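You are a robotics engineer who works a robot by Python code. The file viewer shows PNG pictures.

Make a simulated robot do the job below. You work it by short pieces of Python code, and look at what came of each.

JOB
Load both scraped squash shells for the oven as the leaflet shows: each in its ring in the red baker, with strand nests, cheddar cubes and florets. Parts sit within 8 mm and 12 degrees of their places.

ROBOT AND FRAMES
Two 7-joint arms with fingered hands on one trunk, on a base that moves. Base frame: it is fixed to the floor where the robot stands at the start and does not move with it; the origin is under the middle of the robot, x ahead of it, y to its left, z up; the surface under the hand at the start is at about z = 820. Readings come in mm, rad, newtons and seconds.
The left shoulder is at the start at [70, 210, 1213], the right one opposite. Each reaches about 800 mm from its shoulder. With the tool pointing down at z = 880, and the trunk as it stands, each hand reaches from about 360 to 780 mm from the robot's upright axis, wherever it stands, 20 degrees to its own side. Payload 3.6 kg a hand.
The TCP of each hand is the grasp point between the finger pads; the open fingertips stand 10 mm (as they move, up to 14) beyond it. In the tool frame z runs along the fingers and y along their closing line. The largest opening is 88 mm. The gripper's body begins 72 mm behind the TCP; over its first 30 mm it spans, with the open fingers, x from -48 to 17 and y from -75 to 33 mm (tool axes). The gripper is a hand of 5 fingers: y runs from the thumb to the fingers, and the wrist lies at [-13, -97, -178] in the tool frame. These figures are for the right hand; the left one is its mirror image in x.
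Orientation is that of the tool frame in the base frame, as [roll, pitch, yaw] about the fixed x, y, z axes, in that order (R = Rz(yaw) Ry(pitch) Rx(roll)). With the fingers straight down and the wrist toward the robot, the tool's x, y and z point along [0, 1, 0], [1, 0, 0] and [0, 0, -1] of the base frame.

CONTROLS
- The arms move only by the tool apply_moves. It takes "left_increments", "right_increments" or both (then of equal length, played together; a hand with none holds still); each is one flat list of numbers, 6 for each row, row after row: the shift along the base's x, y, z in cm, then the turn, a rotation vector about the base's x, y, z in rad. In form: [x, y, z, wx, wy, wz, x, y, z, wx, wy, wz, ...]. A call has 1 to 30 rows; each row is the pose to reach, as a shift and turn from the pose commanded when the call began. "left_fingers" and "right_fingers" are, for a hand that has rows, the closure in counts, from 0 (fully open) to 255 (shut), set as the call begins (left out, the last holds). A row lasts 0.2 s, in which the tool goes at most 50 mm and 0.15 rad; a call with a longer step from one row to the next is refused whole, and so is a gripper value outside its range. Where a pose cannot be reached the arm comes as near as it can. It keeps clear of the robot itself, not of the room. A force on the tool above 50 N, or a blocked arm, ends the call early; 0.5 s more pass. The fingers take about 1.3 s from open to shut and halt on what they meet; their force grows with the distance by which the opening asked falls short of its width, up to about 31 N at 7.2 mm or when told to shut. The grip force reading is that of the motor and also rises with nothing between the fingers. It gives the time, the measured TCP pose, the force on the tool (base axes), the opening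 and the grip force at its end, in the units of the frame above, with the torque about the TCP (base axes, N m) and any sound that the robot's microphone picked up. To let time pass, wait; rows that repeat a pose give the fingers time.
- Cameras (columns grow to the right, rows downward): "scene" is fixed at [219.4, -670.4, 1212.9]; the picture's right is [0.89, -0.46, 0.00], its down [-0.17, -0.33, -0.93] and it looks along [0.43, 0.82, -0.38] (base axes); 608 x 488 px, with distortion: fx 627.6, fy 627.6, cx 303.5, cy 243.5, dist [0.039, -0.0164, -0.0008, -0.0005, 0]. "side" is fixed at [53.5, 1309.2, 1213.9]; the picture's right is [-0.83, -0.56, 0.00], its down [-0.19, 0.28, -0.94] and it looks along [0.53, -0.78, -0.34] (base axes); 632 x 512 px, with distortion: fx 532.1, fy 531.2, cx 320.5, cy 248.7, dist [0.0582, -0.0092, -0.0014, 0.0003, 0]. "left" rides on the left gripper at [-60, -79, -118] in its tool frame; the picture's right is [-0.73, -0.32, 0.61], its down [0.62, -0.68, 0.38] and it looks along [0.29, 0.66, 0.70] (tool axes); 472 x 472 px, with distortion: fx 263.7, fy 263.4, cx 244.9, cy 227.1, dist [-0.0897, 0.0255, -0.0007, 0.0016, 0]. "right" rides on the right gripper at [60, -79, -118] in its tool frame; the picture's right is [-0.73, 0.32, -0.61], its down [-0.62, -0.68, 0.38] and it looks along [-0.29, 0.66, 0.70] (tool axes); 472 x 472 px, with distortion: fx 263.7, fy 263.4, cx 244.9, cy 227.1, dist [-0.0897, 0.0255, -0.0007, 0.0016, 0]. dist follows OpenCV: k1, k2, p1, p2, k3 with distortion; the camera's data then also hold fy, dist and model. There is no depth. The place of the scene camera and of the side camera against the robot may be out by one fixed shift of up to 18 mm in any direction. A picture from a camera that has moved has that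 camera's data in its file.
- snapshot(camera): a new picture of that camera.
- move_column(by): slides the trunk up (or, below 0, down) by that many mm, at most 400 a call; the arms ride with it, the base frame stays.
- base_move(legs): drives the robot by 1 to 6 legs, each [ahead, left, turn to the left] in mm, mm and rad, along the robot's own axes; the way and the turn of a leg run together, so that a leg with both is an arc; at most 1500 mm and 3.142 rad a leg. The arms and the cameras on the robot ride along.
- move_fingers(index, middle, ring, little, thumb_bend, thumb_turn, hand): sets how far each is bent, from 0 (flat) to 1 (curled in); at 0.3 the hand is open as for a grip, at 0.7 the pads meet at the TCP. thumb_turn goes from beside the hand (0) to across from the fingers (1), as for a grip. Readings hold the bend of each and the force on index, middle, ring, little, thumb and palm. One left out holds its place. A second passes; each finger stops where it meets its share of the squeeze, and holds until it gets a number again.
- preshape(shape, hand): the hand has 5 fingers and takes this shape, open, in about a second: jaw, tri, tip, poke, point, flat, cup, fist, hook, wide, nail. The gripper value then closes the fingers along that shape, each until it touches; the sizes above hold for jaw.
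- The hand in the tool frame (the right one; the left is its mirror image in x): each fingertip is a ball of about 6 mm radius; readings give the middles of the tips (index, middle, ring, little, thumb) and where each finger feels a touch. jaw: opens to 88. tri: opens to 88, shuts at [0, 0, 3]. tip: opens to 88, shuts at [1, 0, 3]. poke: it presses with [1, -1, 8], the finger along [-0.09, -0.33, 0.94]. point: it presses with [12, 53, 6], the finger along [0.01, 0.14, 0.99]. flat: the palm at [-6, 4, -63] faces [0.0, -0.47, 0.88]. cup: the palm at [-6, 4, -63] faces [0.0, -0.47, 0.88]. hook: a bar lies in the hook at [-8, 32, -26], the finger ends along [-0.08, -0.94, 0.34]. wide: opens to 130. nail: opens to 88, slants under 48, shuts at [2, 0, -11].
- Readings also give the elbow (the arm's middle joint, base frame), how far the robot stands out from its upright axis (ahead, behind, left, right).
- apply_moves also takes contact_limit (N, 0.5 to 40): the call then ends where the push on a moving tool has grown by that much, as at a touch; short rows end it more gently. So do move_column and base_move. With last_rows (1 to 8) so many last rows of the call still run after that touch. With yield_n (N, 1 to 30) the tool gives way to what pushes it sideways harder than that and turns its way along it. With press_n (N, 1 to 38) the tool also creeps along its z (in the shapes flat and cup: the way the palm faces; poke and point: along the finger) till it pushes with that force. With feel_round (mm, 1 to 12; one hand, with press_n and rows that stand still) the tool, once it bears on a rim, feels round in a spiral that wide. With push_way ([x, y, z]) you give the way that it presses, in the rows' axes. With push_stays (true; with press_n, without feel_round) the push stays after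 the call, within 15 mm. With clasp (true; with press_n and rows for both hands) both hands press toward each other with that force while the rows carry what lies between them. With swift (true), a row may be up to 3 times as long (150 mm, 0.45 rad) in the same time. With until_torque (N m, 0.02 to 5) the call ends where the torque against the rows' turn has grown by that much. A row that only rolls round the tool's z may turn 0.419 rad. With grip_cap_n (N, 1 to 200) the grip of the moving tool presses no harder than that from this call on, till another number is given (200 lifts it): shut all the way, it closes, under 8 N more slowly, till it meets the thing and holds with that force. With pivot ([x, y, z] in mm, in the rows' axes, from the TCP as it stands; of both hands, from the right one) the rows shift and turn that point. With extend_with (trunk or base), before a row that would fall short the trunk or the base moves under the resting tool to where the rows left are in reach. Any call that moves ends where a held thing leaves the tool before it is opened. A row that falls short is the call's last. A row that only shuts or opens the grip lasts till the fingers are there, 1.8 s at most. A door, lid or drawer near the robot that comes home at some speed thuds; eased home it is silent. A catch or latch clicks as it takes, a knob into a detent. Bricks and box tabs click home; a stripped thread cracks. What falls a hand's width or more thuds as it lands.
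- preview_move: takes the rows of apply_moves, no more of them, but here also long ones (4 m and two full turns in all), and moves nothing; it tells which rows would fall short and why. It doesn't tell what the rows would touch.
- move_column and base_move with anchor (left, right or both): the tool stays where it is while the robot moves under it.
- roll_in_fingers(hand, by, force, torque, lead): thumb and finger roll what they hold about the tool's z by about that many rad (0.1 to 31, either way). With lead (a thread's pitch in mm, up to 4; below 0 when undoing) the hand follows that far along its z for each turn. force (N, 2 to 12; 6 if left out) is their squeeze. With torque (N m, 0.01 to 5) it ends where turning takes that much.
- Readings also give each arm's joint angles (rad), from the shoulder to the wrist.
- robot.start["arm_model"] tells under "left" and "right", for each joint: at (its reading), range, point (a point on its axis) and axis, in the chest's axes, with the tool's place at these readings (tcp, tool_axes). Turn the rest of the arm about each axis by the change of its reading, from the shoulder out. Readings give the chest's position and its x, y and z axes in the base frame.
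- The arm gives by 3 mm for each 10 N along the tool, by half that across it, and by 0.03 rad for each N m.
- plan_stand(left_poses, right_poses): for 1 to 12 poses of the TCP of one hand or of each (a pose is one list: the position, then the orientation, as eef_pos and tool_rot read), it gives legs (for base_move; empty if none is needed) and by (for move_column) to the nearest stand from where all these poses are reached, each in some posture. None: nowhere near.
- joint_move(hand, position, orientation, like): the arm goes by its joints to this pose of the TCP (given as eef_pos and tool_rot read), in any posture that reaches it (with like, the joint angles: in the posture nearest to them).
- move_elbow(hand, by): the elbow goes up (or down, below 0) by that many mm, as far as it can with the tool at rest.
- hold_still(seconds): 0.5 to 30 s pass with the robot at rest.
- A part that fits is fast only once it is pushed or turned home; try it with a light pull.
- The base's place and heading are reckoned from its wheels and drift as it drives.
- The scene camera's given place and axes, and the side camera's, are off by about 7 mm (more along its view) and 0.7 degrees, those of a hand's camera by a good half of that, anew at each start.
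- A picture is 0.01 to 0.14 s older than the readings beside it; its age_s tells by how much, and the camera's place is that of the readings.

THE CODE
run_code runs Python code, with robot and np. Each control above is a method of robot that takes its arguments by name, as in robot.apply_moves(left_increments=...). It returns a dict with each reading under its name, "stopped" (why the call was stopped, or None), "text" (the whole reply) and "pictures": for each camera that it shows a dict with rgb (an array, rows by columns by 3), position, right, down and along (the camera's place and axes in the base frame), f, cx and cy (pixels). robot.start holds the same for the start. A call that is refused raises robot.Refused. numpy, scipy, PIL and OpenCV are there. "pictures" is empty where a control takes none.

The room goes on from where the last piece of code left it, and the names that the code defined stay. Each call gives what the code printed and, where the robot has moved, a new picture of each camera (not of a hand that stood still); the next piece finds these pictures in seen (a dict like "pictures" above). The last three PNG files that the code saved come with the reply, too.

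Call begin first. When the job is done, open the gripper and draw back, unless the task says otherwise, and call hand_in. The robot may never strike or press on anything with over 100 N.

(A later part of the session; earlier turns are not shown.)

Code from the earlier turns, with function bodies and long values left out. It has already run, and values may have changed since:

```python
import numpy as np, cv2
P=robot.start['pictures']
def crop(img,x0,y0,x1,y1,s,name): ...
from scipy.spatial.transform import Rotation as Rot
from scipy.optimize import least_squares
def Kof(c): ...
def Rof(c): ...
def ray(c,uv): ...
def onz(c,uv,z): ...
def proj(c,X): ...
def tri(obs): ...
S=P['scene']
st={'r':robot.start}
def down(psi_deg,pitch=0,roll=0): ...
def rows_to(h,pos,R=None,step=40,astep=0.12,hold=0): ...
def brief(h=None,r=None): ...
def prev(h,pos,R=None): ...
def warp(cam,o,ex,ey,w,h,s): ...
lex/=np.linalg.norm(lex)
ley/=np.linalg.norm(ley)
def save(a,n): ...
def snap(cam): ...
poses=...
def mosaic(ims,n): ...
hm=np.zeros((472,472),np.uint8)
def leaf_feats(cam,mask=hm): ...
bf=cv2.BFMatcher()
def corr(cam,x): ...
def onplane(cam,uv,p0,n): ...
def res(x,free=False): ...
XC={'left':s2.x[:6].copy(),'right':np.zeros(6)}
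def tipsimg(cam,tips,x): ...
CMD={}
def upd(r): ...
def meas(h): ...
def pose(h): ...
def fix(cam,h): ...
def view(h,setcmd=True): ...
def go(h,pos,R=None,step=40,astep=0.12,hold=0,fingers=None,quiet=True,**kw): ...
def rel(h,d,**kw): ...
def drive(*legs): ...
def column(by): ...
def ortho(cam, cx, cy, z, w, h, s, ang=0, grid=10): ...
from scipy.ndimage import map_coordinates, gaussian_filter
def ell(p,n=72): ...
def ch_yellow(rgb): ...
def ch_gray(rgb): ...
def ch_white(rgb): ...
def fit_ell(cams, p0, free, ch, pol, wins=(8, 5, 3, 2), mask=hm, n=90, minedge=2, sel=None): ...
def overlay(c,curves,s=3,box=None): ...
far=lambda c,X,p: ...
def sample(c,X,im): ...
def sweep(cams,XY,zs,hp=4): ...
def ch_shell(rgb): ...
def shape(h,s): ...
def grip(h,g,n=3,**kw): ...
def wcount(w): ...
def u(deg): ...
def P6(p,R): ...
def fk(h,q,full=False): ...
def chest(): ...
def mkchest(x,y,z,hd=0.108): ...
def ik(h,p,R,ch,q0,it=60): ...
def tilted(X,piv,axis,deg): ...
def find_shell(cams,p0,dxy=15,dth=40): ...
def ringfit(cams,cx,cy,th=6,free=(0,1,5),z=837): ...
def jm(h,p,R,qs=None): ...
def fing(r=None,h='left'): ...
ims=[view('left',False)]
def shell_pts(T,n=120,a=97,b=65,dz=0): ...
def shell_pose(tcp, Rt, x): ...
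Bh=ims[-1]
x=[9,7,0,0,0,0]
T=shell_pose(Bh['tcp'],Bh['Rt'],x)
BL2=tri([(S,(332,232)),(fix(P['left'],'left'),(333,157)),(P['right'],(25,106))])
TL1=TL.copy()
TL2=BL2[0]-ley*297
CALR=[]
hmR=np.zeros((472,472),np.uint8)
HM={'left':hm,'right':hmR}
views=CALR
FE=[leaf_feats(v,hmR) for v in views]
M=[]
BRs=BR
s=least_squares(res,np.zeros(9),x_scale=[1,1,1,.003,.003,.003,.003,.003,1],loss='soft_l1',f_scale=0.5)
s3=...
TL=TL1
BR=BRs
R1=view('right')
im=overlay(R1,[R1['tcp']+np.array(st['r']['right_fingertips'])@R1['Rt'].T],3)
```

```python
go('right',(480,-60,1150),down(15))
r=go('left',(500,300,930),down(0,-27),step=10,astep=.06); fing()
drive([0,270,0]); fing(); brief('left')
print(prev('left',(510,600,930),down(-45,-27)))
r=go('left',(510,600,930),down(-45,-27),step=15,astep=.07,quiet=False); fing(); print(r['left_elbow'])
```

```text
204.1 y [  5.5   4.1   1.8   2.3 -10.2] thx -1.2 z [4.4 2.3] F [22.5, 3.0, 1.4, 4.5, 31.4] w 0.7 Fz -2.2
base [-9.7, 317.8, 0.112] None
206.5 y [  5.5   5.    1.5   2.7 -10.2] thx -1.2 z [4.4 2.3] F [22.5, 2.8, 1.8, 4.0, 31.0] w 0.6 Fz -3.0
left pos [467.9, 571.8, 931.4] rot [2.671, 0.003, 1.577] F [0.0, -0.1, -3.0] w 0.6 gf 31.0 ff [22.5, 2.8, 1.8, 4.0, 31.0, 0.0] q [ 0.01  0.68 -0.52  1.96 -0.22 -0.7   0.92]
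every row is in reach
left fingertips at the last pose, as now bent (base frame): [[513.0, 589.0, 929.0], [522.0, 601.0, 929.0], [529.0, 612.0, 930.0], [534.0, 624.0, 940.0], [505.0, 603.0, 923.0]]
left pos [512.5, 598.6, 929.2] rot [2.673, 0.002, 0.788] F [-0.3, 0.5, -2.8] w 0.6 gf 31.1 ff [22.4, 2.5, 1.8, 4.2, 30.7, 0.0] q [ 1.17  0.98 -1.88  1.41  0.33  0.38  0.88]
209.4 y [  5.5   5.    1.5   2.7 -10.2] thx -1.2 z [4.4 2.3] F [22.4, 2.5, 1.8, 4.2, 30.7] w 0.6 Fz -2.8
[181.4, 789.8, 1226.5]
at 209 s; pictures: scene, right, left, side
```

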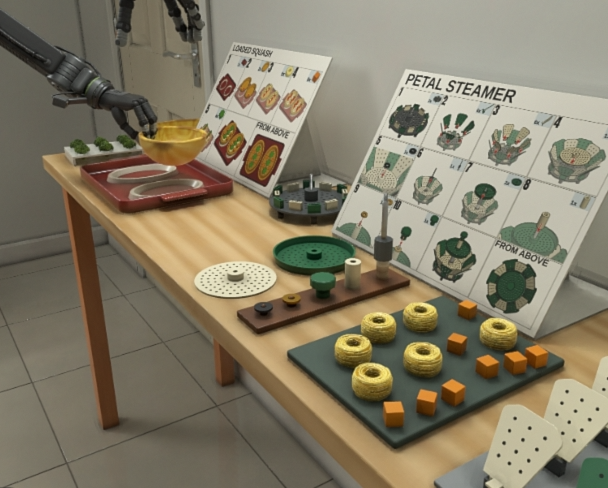

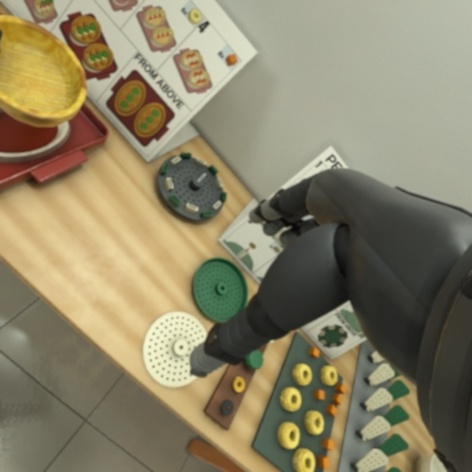

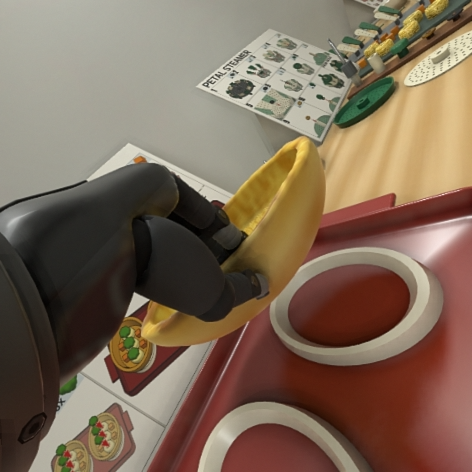

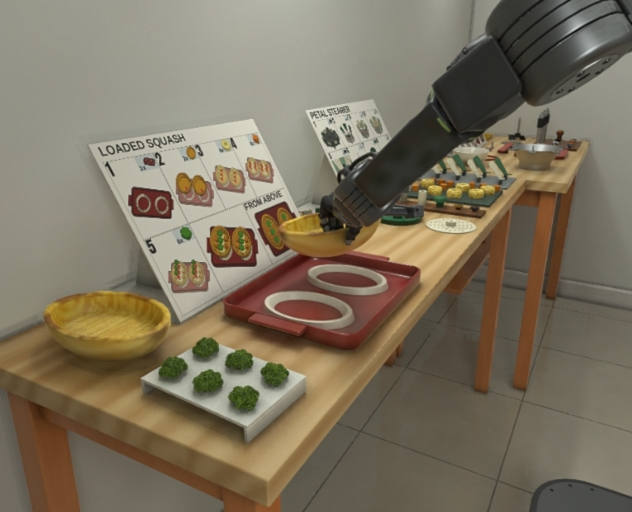

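```python
CMD.clear(); r=upd(robot.base_move(legs=[[50,260,0]],anchor='left')); print(r['robot x, y, heading'],r['stopped']); brief('left'); fing()
print(prev('left',(520,612,925),down(-96,-27)))
r=go('left',(520,612,925),down(-96,-27),step=15,astep=.07,quiet=False); fing(); print(r['left_elbow'])
print(prev('right',(560,440,1060),down(55)))
```

```text
[5.5, 580.5, 0.116] None
left pos [510.1, 600.9, 929.5] rot [2.671, 0.0, 0.789] F [-0.3, 0.0, -2.8] w 0.0 gf 30.7 ff [22.2, 2.1, 3.3, 4.1, 31.5, 0.0] q [ 0.74  0.55 -1.35  1.67  0.25 -0.35  0.66]
215.2 y [  5.5   4.2   1.6   1.5 -10.2] thx -1.2 z [4.4 2.3] F [22.2, 2.1, 3.3, 4.1, 31.5] w 0.0 Fz -2.8
every row is in reach
left fingertips at the last pose, as now bent (base frame): [[513.0, 605.0, 924.0], [527.0, 605.0, 924.0], [542.0, 608.0, 925.0], [554.0, 611.0, 936.0], [519.0, 619.0, 919.0]]
left pos [518.4, 610.9, 924.0] rot [2.669, 0.002, -0.104] F [0.5, 0.4, -3.2] w 0.0 gf 30.8 ff [21.9, 2.2, 3.2, 4.1, 31.1, 0.0] q [ 1.34  0.18 -2.3   0.87  0.26  0.97  0.97]
219.3 y [  5.5   4.2   1.6   1.5 -10.2] thx -1.2 z [4.4 2.3] F [21.9, 2.2, 3.2, 4.1, 31.1] w 0.0 Fz -3.2
[338.6, 862.8, 1225.2]
every row is in reach
right fingertips at the last pose, as now bent (base frame): [[584.0, 484.0, 1057.0], [596.0, 477.0, 1056.0], [608.0, 469.0, 1059.0], [617.0, 459.0, 1076.0], [532.0, 400.0, 1058.0]]
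at 219 s; pictures: scene, right, left, side
```

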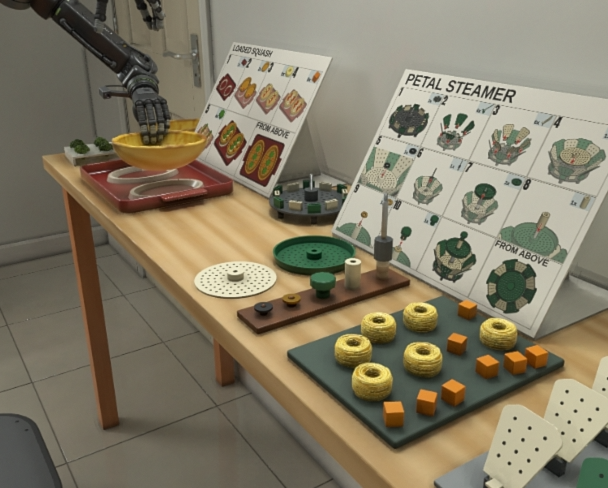

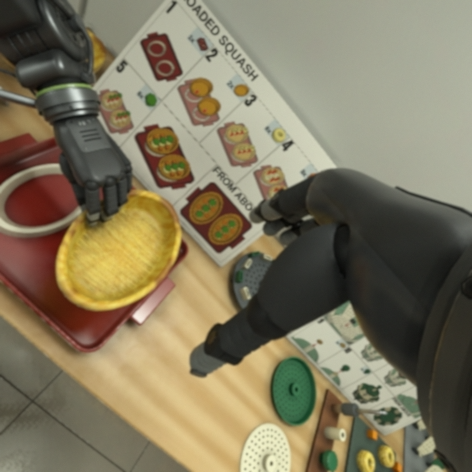

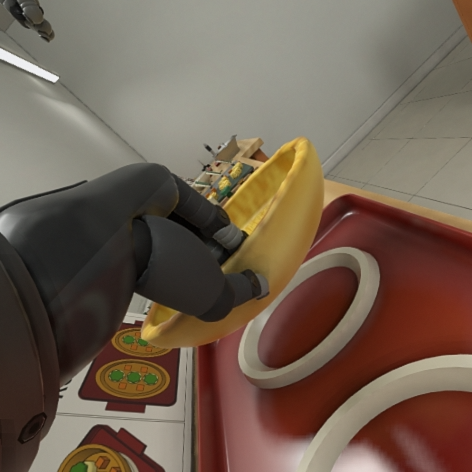

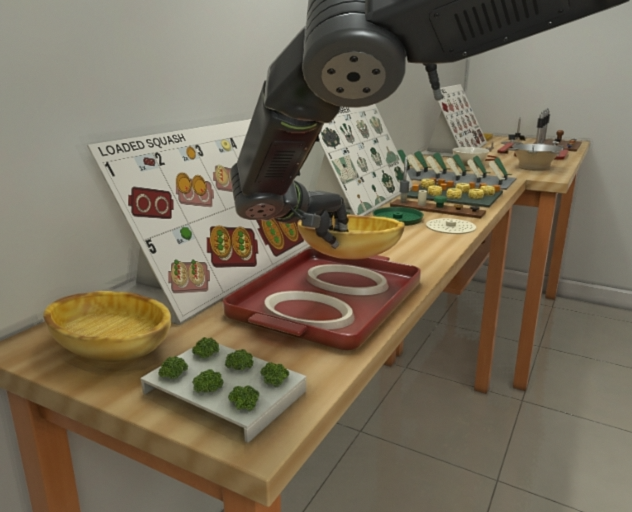

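```python
def ch_shell(rgb):
    f=rgb.astype(float)+8; s=255*(f[...,0]-f[...,2])/(f[...,0]+f[...,2])
    return 30*np.clip((s-70)/30,0,1)*np.clip((f[...,1]/f[...,0]-0.45)/0.15,0,1)
def maskof(c): return HM.get(c.get('hand'))
def sample(c,X,im):
    uv=proj(c,X); H,W=im.shape
    ok=(uv[:,0]>2)&(uv[:,0]<W-3)&(uv[:,1]>2)&(uv[:,1]<H-3)&(((X-c['position'])@c['along'])/np.linalg.norm(X-c['position'],axis=1)>.55)
    m=maskof(c)
    if m is not None: ok&=m[np.clip(uv[:,1].astype(int),0,H-1),np.clip(uv[:,0].astype(int),0,W-1)]==0
    return map_coordinates(im,[uv[:,1],uv[:,0]],order=1,mode='nearest'),ok
def fit_curves(cams,curves,p0,free,ch,pol=1,wins=(8,5,3,2),minedge=2,sel=None,prior=None):
    p=np.array(p0,float); free=list(free); ims=[gaussian_filter(ch(c['rgb']),0.7) for c in cams]; pst=p.copy()
    for w in wins:
        obs=[]
        for c,im in zip(cams,ims):
            for ci,X in enumerate(curves(p)):
                uv=proj(c,X); T=np.roll(uv,-1,0)-np.roll(uv,1,0); N=np.c_[T[:,1],-T[:,0]]; N/=np.linalg.norm(N,axis=1)[:,None]
                if np.mean(np.sum(N*(uv-uv.mean(0)),1))<0: N=-N
                s=np.arange(-w-1,w+1.01,.25); Q=uv[:,None]+N[:,None]*s[None,:,None]
                val=map_coordinates(im,[Q[...,1],Q[...,0]],order=1,mode='nearest')
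                g=-pol*(val[:,8:]-val[:,:-8])/2; k=g.argmax(1); e=uv+N*s[4:-4][k][:,None]
                ok=sample(c,X,im)[1]&(g.max(1)>minedge)
                if sel is not None: ok&=sel(c,X,X.mean(0))
                if ok.any(): obs.append((c,ci,ok,e,N))
        def f(x):
            q=p.copy();q[free]=x; Xs=curves(q)
            o=[np.sum((proj(c,Xs[ci])-e)*N,1)[ok] for c,ci,ok,e,N in obs]
            if prior is not None: o.append(prior(q))
            return np.concatenate(o)
        s=least_squares(f,p[free],loss='cauchy',f_scale=0.7); p[free]=s.x
    return p,round(float(np.median(np.abs(s.fun))),2),len(s.fun)
def rings(p,a=75.3,b=50.6):
    return [ell([*(np.r_[p[:2],0]+k*70.2*u(p[3]+90))[:2],p[2],a,b,p[3]],90) for k in (-1,1)]
shellc=lambda p:[ell(p,90)]
go('right',(540,450,1060),down(40)); R1=view('right')
go('right',(470,480,1040),down(10)); R2=view('right')
L1=view('left')
pB,e,n=fit_curves([R1,R2,L1],rings,[528.8,627,835,5.5],[0,1,3],ch_white,wins=(12,8,5,3,2),sel=far); print('baker',pB,e,n)
T=shell_pose(L1['tcp'],L1['Rt'],[12,7,0,0,0,0]); print(T[0])
pS,e,n=fit_curves([R1,R2],shellc,[*T[0],97,65,6,0,0],[0,1,2,5,6,7],ch_shell,wins=(10,6,4,3,2),sel=far); print('shell',pS,np.degrees(pS[6:]),e,n)
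save(mosaic([overlay(v,rings(pB)+shellc(pS),2) for v in (R1,R2,L1)],2),'a.png')
```

```text
baker [526.6  626.38 835.     5.54] 0.48 171
[525.58 552.01 937.03]
shell [529.36 550.89 931.46  97.    65.     9.31  -0.05   0.16] [-2.6   9.33] 0.52 104
at 223 s; pictures: scene, right, side, a.png
```

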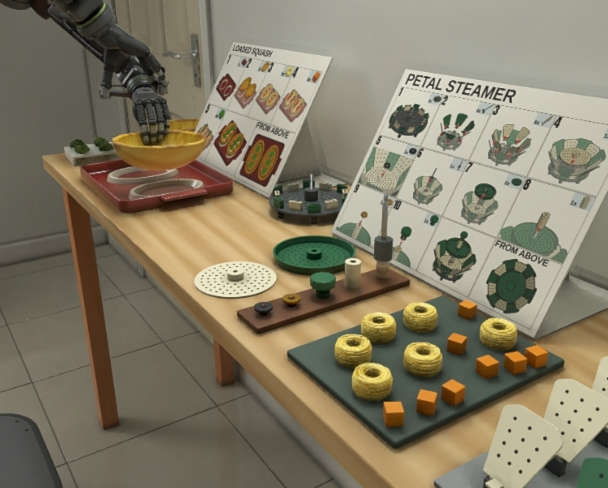

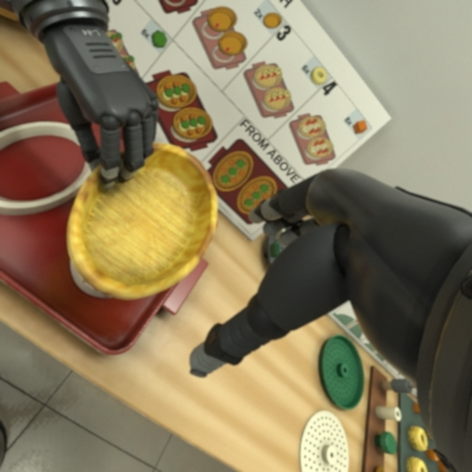

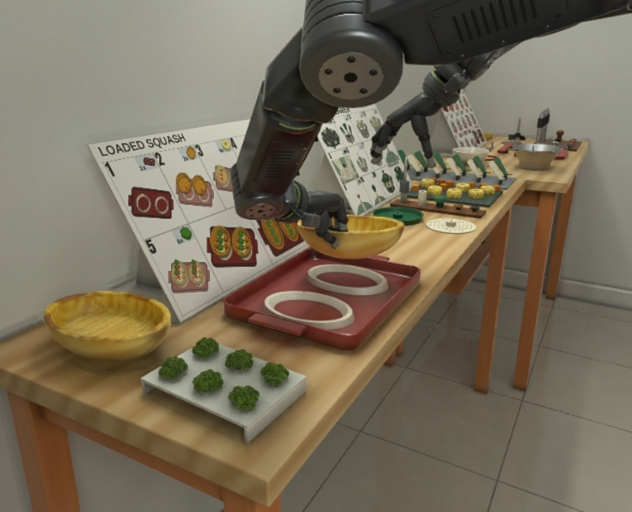

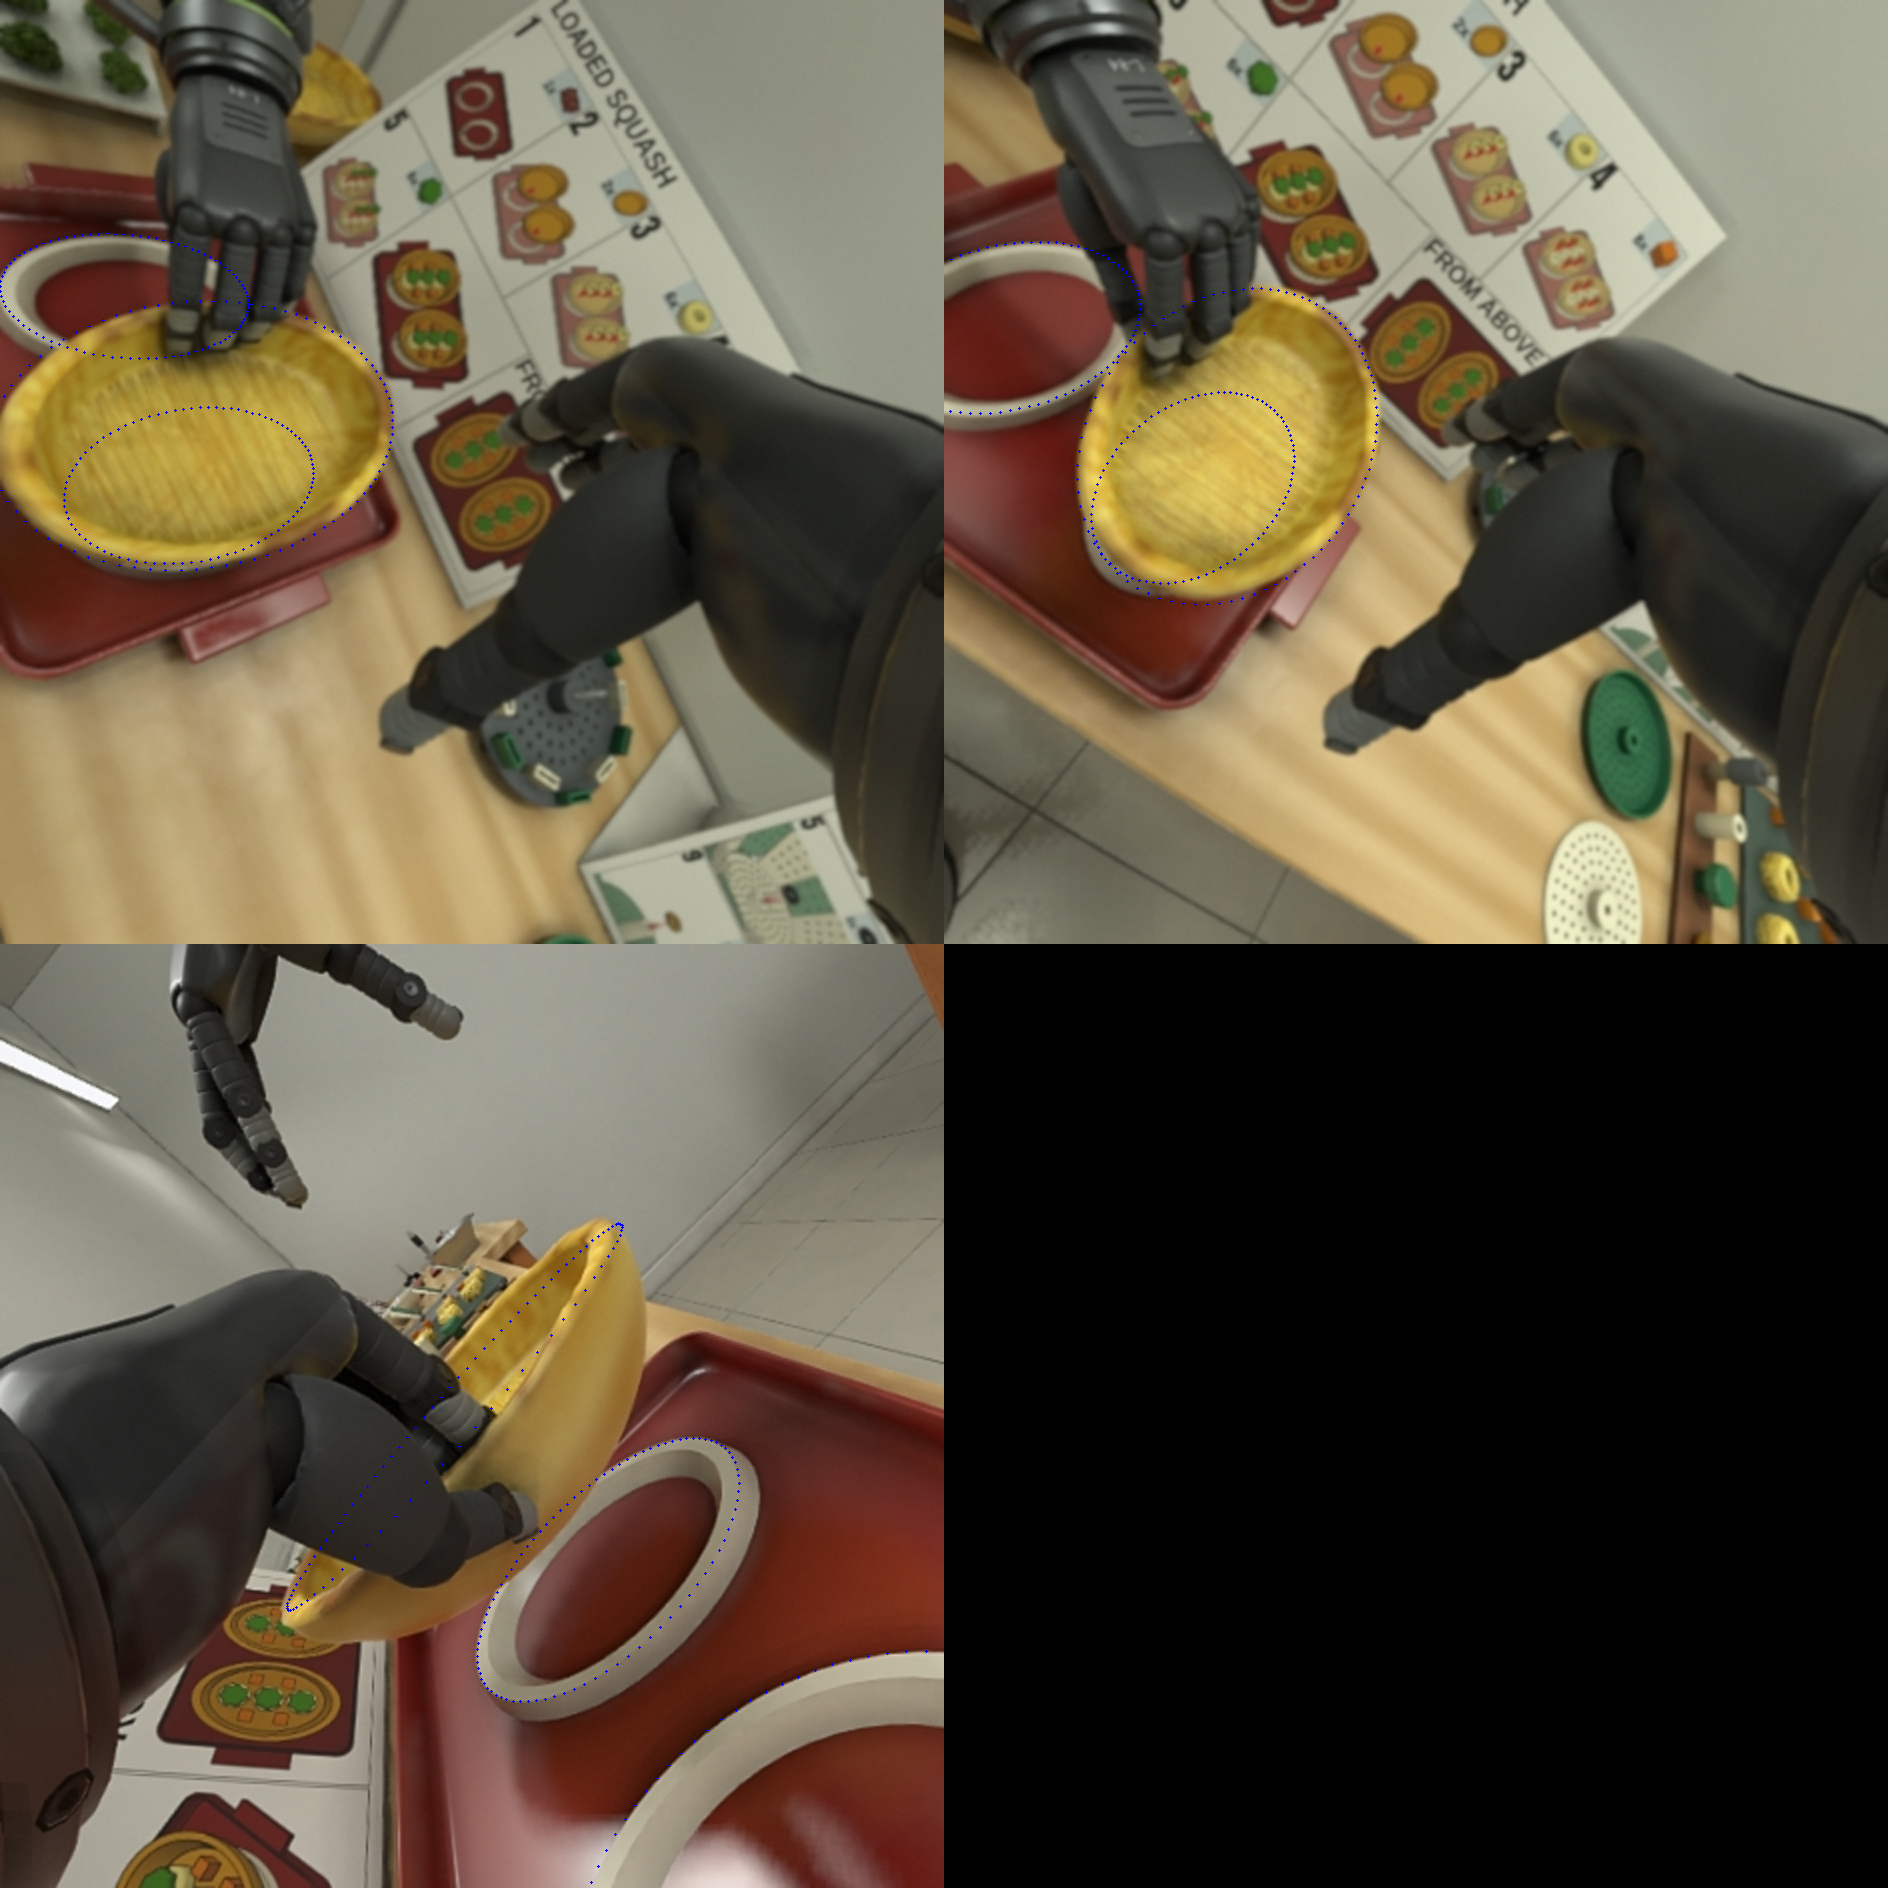

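```python
pS2,e,n=fit_curves([R1,R2,L1],shellc,[*pS[:2],935,97,65,pS[5],-0.03,0.07],[0,1,2,5,6,7],ch_shell,wins=(8,6,4,3,2),sel=far); print('shell',pS2,np.degrees(pS2[6:]),e,n)
save(mosaic([overlay(v,shellc(pS2),3,700) for v in (R1,R2,L1)],3),'a.png')
```

```text
shell [528.47 554.11 934.13  97.    65.    13.67  -0.06  -0.  ] [-3.33 -0.25] 0.54 131
at 223 s; pictures: none, as the robot has not moved
```

View /workdir/runs/start0/a.png

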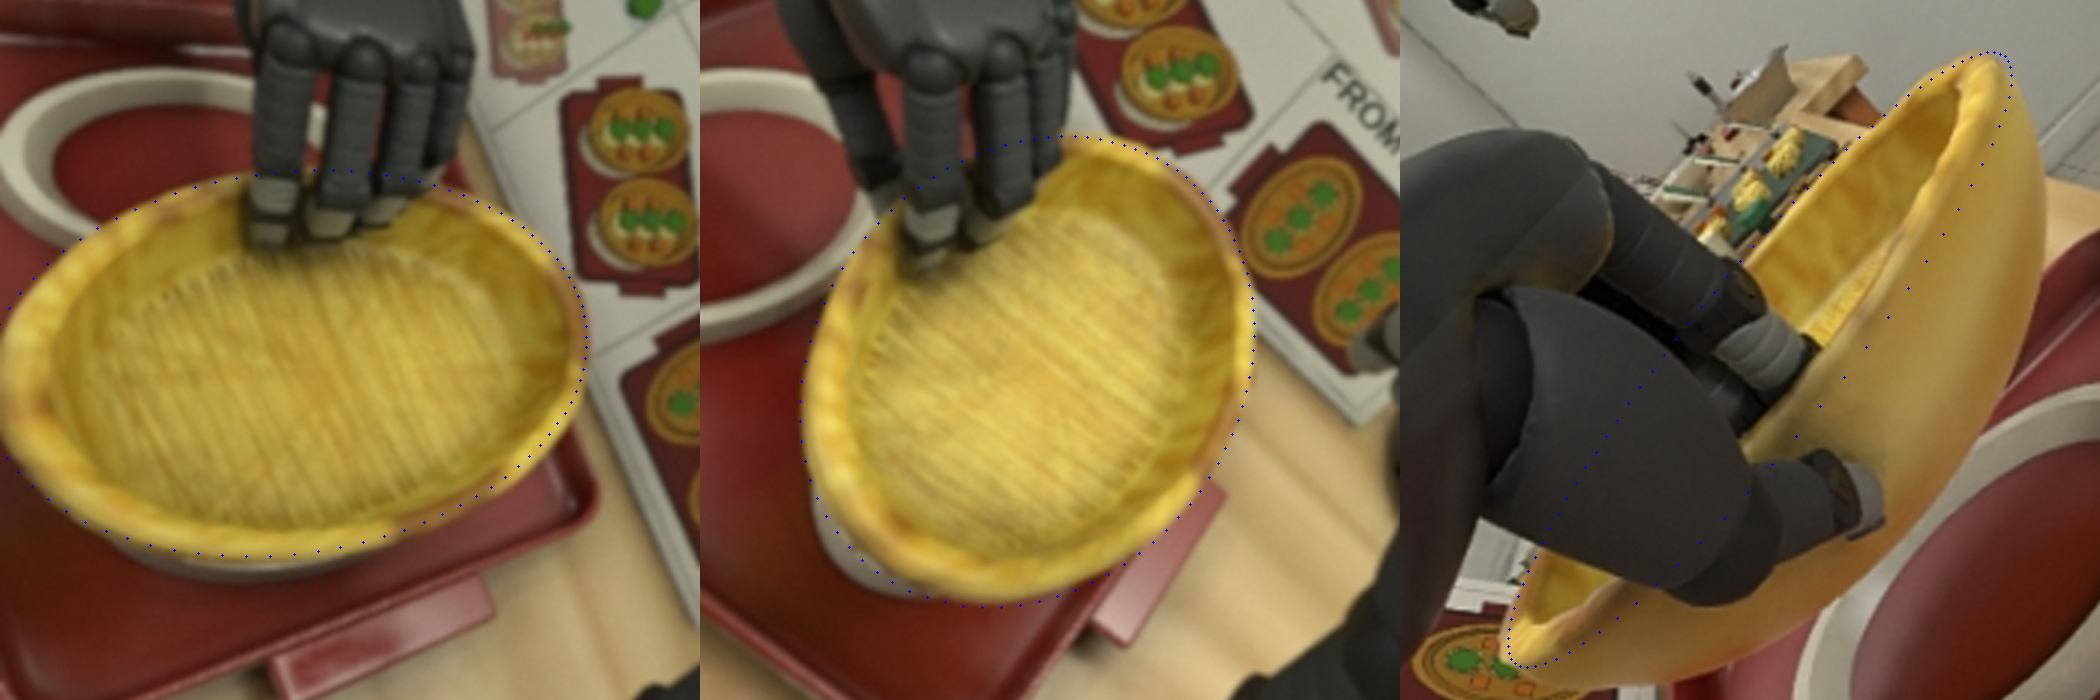

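```python
def shellR(p):
    th=p[5]; ex=u(th)+[0,0,p[6]]; ey=u(th+90)+[0,0,p[7]]; ex/=np.linalg.norm(ex); ez=np.cross(ex,ey); ez/=np.linalg.norm(ez)
    return np.array([ex,np.cross(ez,ex),ez]).T
def ringc(pB,k): return np.r_[pB[:2],0]+k*70.2*u(pB[3]+90)
def align(pS,ct,th):
    p,R=pose('left'); dR=Rot.from_euler('z',th,degrees=True).as_matrix()@shellR(pS).T
    return ct+dR@(p-pS[:3]),dR@R
pm=np.array([528.8,553.2,934.5,97,65,12,-0.05,0.06])
ct=ringc(pB,-1)+[0,0,894]; p,R=align(pm,ct,pB[3]); print(ct,p,R[:,2])
go('left',p+[0,0,25],R,step=8,astep=.04)
r=go('left',p,R,step=5,contact_limit=3,quiet=False); fing()
R2=view('right'); go('right',(570,470,1020),down(30,8)); R1=view('right'); L1=view('left')
pS,e,n=fit_curves([R1,R2,L1],shellc,[*ct,97,65,pB[3],0,0],[0,1,2,5,6,7],ch_shell,wins=(8,6,4,3,2),sel=far); print('shell',pS,np.degrees(pS[6:]),e,n)
pB2,e,n=fit_curves([R1,R2,L1],rings,pB,[0,1],ch_white,wins=(3,2),sel=far); print('baker',pB2,e,n)
save(mosaic([overlay(v,shellc(pS)+rings(pB),3,700) for v in (R1,R2,L1)],3),'b.png')
```

```text
[533.38 556.51 894.  ] [531.13 614.48 881.55] [-0.05 -0.49 -0.87]
OFF TARGET 19.6 0.007 time_s: 225.7
left pos [530.8, 612.2, 901.0] rot [2.63, -0.06, -0.215] F [-0.1, 0.3, -3.0] w 0.0 gf 31.0 ff [21.8, 2.4, 2.7, 3.9, 31.2, 0.2] q [ 1.09 -0.06 -2.22  0.17  0.14  1.4   0.94]
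225.7 y [  5.5   3.1   1.6   1.  -10.2] thx -1.2 z [4.4 2.3] F [21.8, 2.4, 2.7, 3.9, 31.2] w 0.0 Fz -3.0
shell [534.95 554.   913.1   97.    65.     6.39  -0.03  -0.01] [-1.56 -0.52] 0.66 147
baker [526.45 627.47 835.     5.54] 0.5 130
at 227 s; pictures: scene, right, left, side
```

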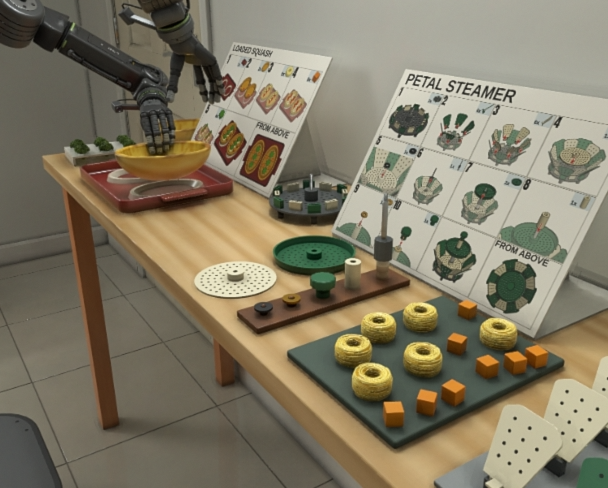

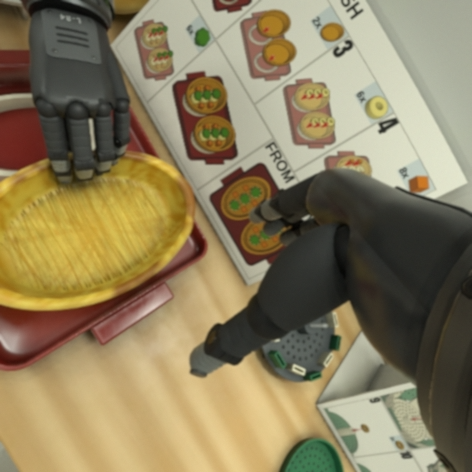

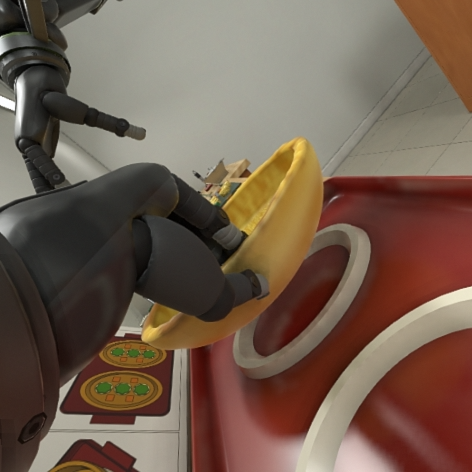

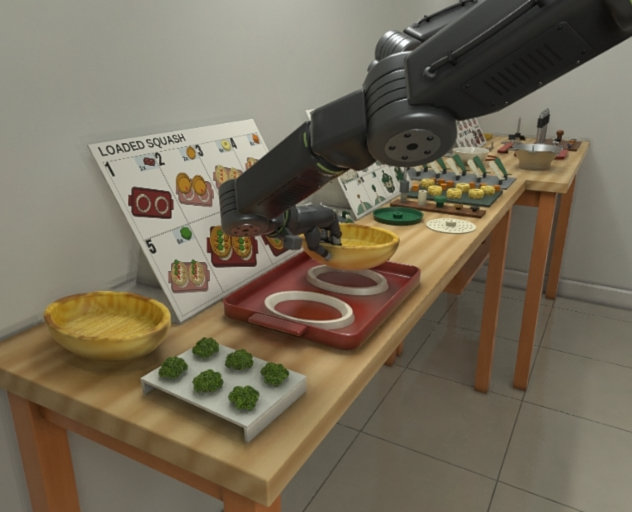

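```python
rel_shell=(L1['Rt'].T@(pS[:3]-L1['tcp']),L1['Rt'].T@shellR(pS))
go('right',(470,440,1170),down(15))
r=rel('left',(-30,0,75),step=10,quiet=False)
column(-50); brief('left'); print(st['r']['chest position'])
r=rel('left',(-20,0,50),step=10,quiet=False)
column(-50); drive([50,0,0]); brief('left'); fing(); print(st['r']['chest position'])
```

```text
left pos [497.4, 614.2, 974.9] rot [2.633, -0.061, -0.216] F [0.5, 0.4, -1.9] w 0.0 gf 30.6 ff [22.1, 1.7, 2.7, 4.2, 30.9, 0.0] q [ 1.38  0.34 -2.08  1.11 -0.02  0.95  1.05]
left pos [498.3, 614.0, 924.1] rot [2.632, -0.063, -0.215] F [0.8, -0.6, -3.1] w 0.0 gf 30.8 ff [22.0, 2.2, 2.7, 4.0, 31.0, 0.0] q [ 1.4   0.34 -2.09  1.12 -0.    0.95  1.04]
[9.5, 581.3, 1262.9]
left pos [477.6, 614.1, 974.0] rot [2.632, -0.063, -0.215] F [-0.5, -0.9, -2.5] w 0.0 gf 30.5 ff [22.0, 2.2, 2.6, 4.2, 31.0, 0.1] q [ 1.52  0.45 -2.1   1.37 -0.02  0.85  1.12]
base [50.4, 587.0, 0.11] None
left pos [528.3, 620.0, 924.3] rot [2.63, -0.062, -0.216] F [0.6, -0.5, -3.8] w 0.0 gf 30.8 ff [21.9, 2.2, 2.6, 4.2, 30.9, 0.1] q [ 1.51  0.44 -2.11  1.36 -0.01  0.85  1.1 ]
237.5 y [  5.5   2.4   1.6   2.2 -10.2] thx -1.2 z [4.4 2.3] F [21.9, 2.2, 2.6, 4.2, 30.9] w 0.0 Fz -3.8
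[58.1, 586.1, 1218.3]
at 238 s; pictures: scene, right, left, side
```

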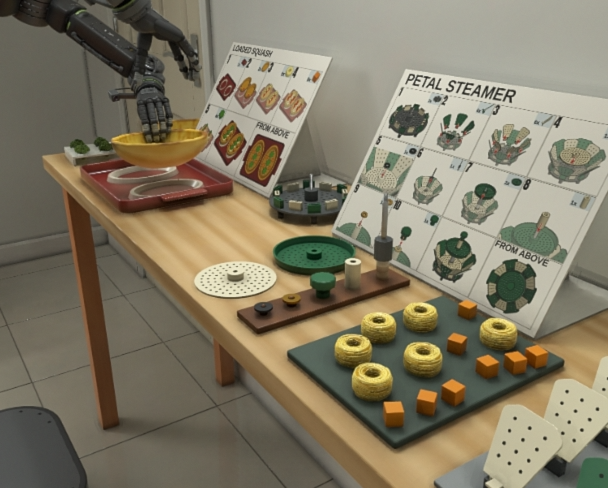

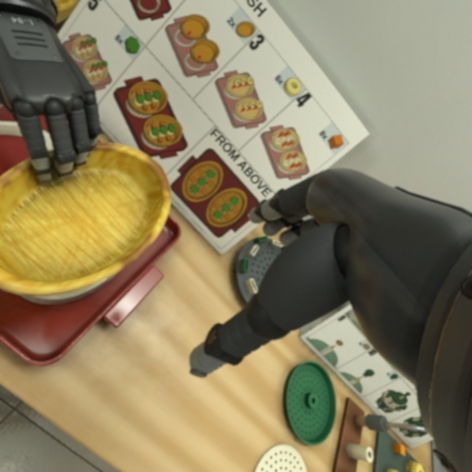

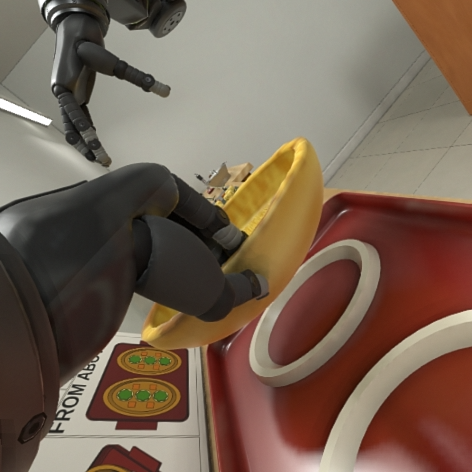

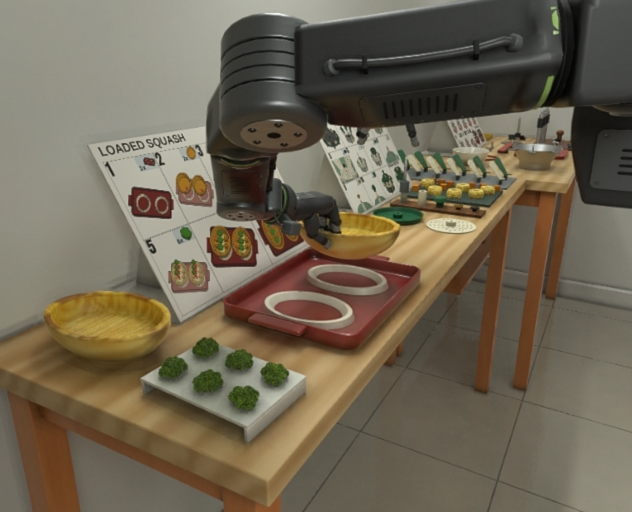

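```python
def held_shell():
    p,R=pose('left'); Rs=R@rel_shell[1]; c_=p+R@rel_shell[0]; th=np.degrees(np.arctan2(Rs[1,0],Rs[0,0]))
    return np.array([*c_,97,65,th,Rs[2,0],Rs[2,1]])
R1=view('right'); L1=view('left')
pB,e,n=fit_curves([L1],rings,pB,[0,1,3],ch_white,wins=(8,5,3,2),sel=far); print('baker',pB,e,n)
ct=ringc(pB,-1)+[0,0,892]; p,R=align(held_shell(),ct,pB[3]); print(ct,p,R[:,2])
go('left',p+[0,0,20],R,step=8,astep=.04)
r=go('left',p,R,step=5,contact_limit=3,quiet=False); fing()
go('right',(500,490,1020),down(15,5)); R2=view('right'); L1=view('left')
pS,e,n=fit_curves([R2,L1],shellc,held_shell(),[0,1,2,5,6,7],ch_shell,wins=(6,4,3,2),sel=far); print('shell',pS,np.degrees(pS[6:]),e,n)
pB2,e,n=fit_curves([R2,L1],rings,pB,[0,1],ch_white,wins=(3,2),sel=far); print('baker',pB2,ringc(pB2,-1),e,n)
save(mosaic([overlay(v,shellc(pS)+rings(pB),2) for v in (R2,L1)],2),'c.png')
```

```text
baker [527.32 626.11 835.     5.7 ] 0.28 71
[534.3  556.26 892.  ] [530.7  615.38 880.43] [-0.03 -0.48 -0.88]
left pos [531.7, 616.1, 880.7] rot [2.647, -0.084, -0.231] F [0.2, -0.1, -2.9] w 0.3 gf 31.2 ff [21.3, 3.3, 1.9, 4.4, 31.1, 0.0] q [ 1.41  0.39 -2.1   1.24 -0.03  0.87  1.03]
240.1 y [  5.5   3.2   1.6   2.2 -10.2] thx -1.2 z [4.4 2.3] F [21.3, 3.3, 1.9, 4.4, 31.1] w 0.3 Fz -2.9
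shell [531.71 559.1  892.7   97.    65.     4.37   0.01   0.  ] [0.33 0.27] 0.55 108
baker [527.58 627.1  835.     5.7 ] [534.55 557.24   0.  ] 0.54 86
at 242 s; pictures: scene, right, left, side, c.png
```

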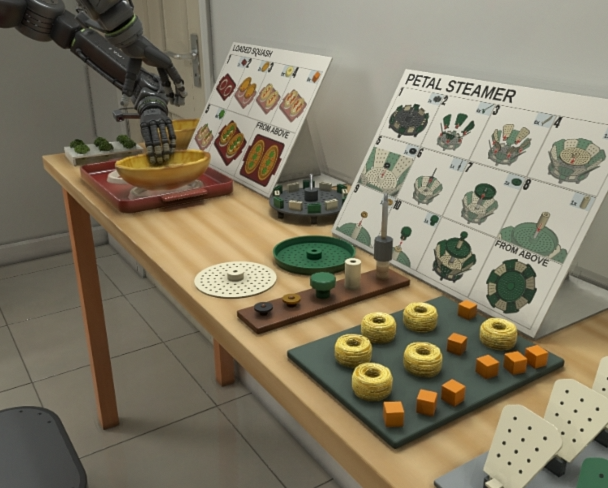

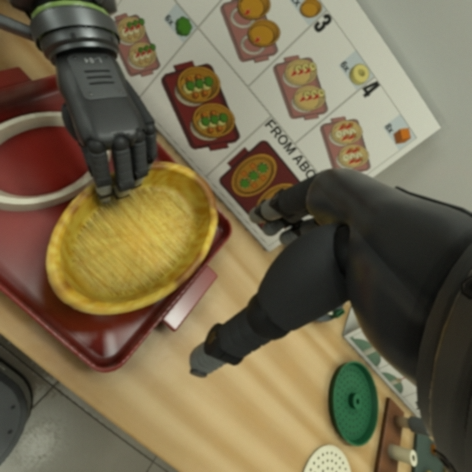

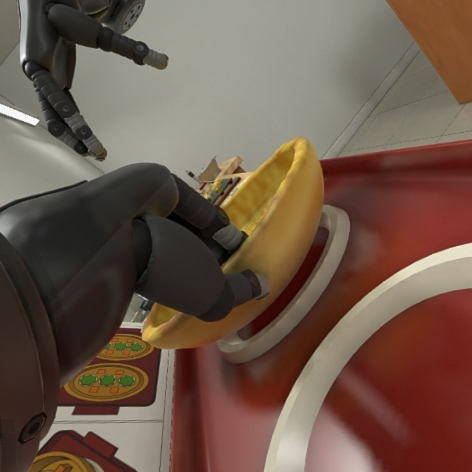

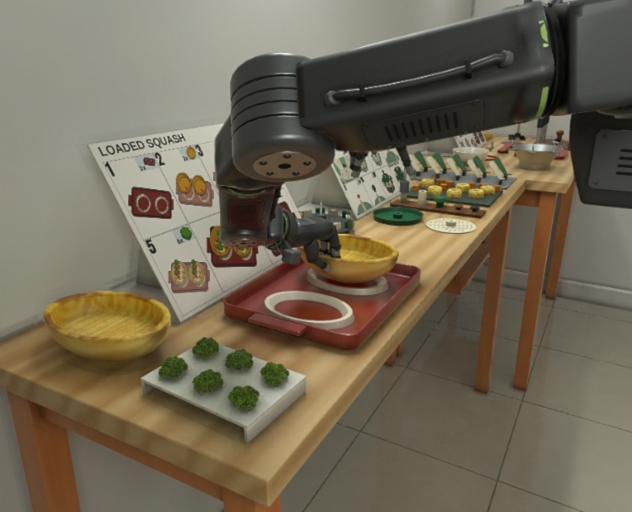

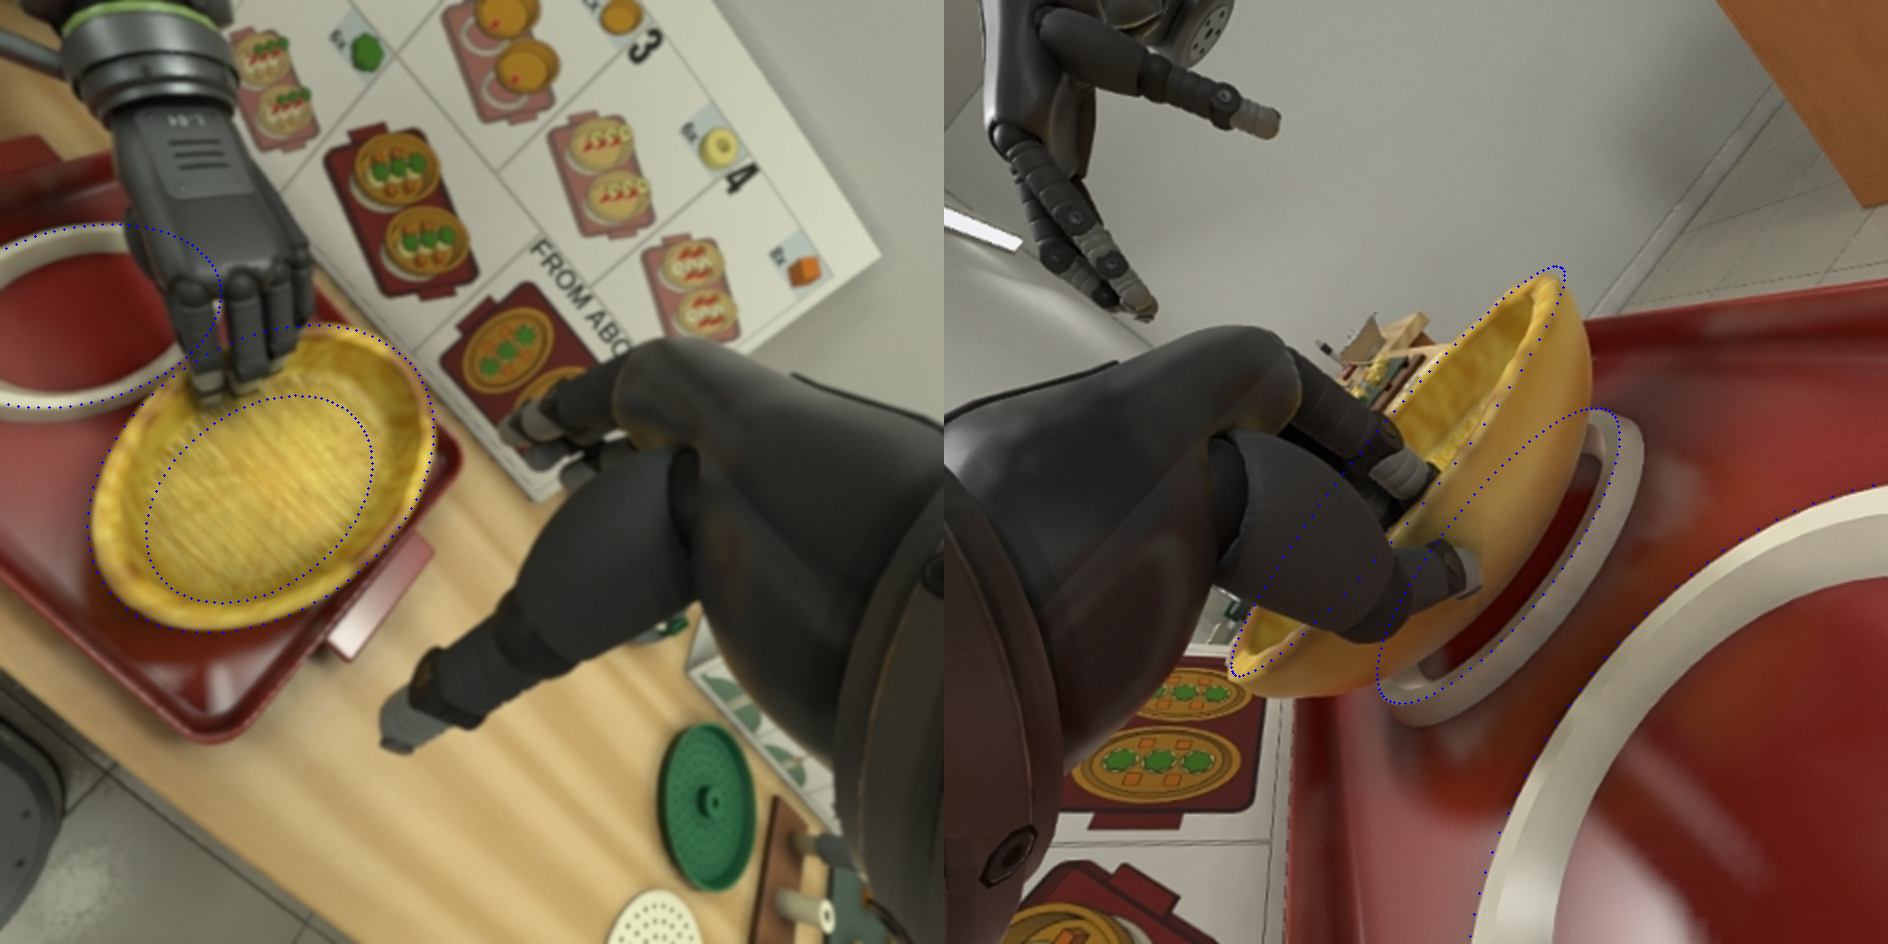

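```python
rel('left',(1.5,-1.2,0))
r=rel('left',(0,0,-18),step=1.5,contact_limit=3.5,quiet=False); fing()
r=upd(robot.hold_still(seconds=0.6)); print(r['left_mean force'],r['left_torque'])
R2=view('right')
pS,e,n=fit_curves([R2],shellc,[*ringc(pB,-1)[:2],880,97,65,5.7,0,0],[0,1,5],ch_shell,wins=(6,4,3,2),sel=far); print('shell',pS,e,n)
```

```text
left pos [532.1, 615.9, 868.0] rot [2.645, -0.085, -0.229] F [-0.2, -0.2, -1.6] w 0.3 gf 30.8 ff [20.5, 2.7, 2.7, 3.8, 29.4, 0.0] q [ 1.38  0.37 -2.09  1.2  -0.04  0.88  1.01]
STOPPED stopped in row 10 (left hand): the force on the tool changed by as much as was asked; the commanded pose now lies on the row's line, as far along as the tool got
244.8 y [  5.5   3.2   0.5   2.  -10.2] thx -1.2 z [4.4 2.3] F [20.5, 2.7, 2.7, 3.8, 29.4] w 0.3 Fz -1.6
[-0.04, -0.16, -1.76] [0.13, -0.02, -0.02]
shell [532.44 554.92 880.    97.    65.     0.9    0.     0.  ] 0.69 77
at 245 s; pictures: scene, left, side
```

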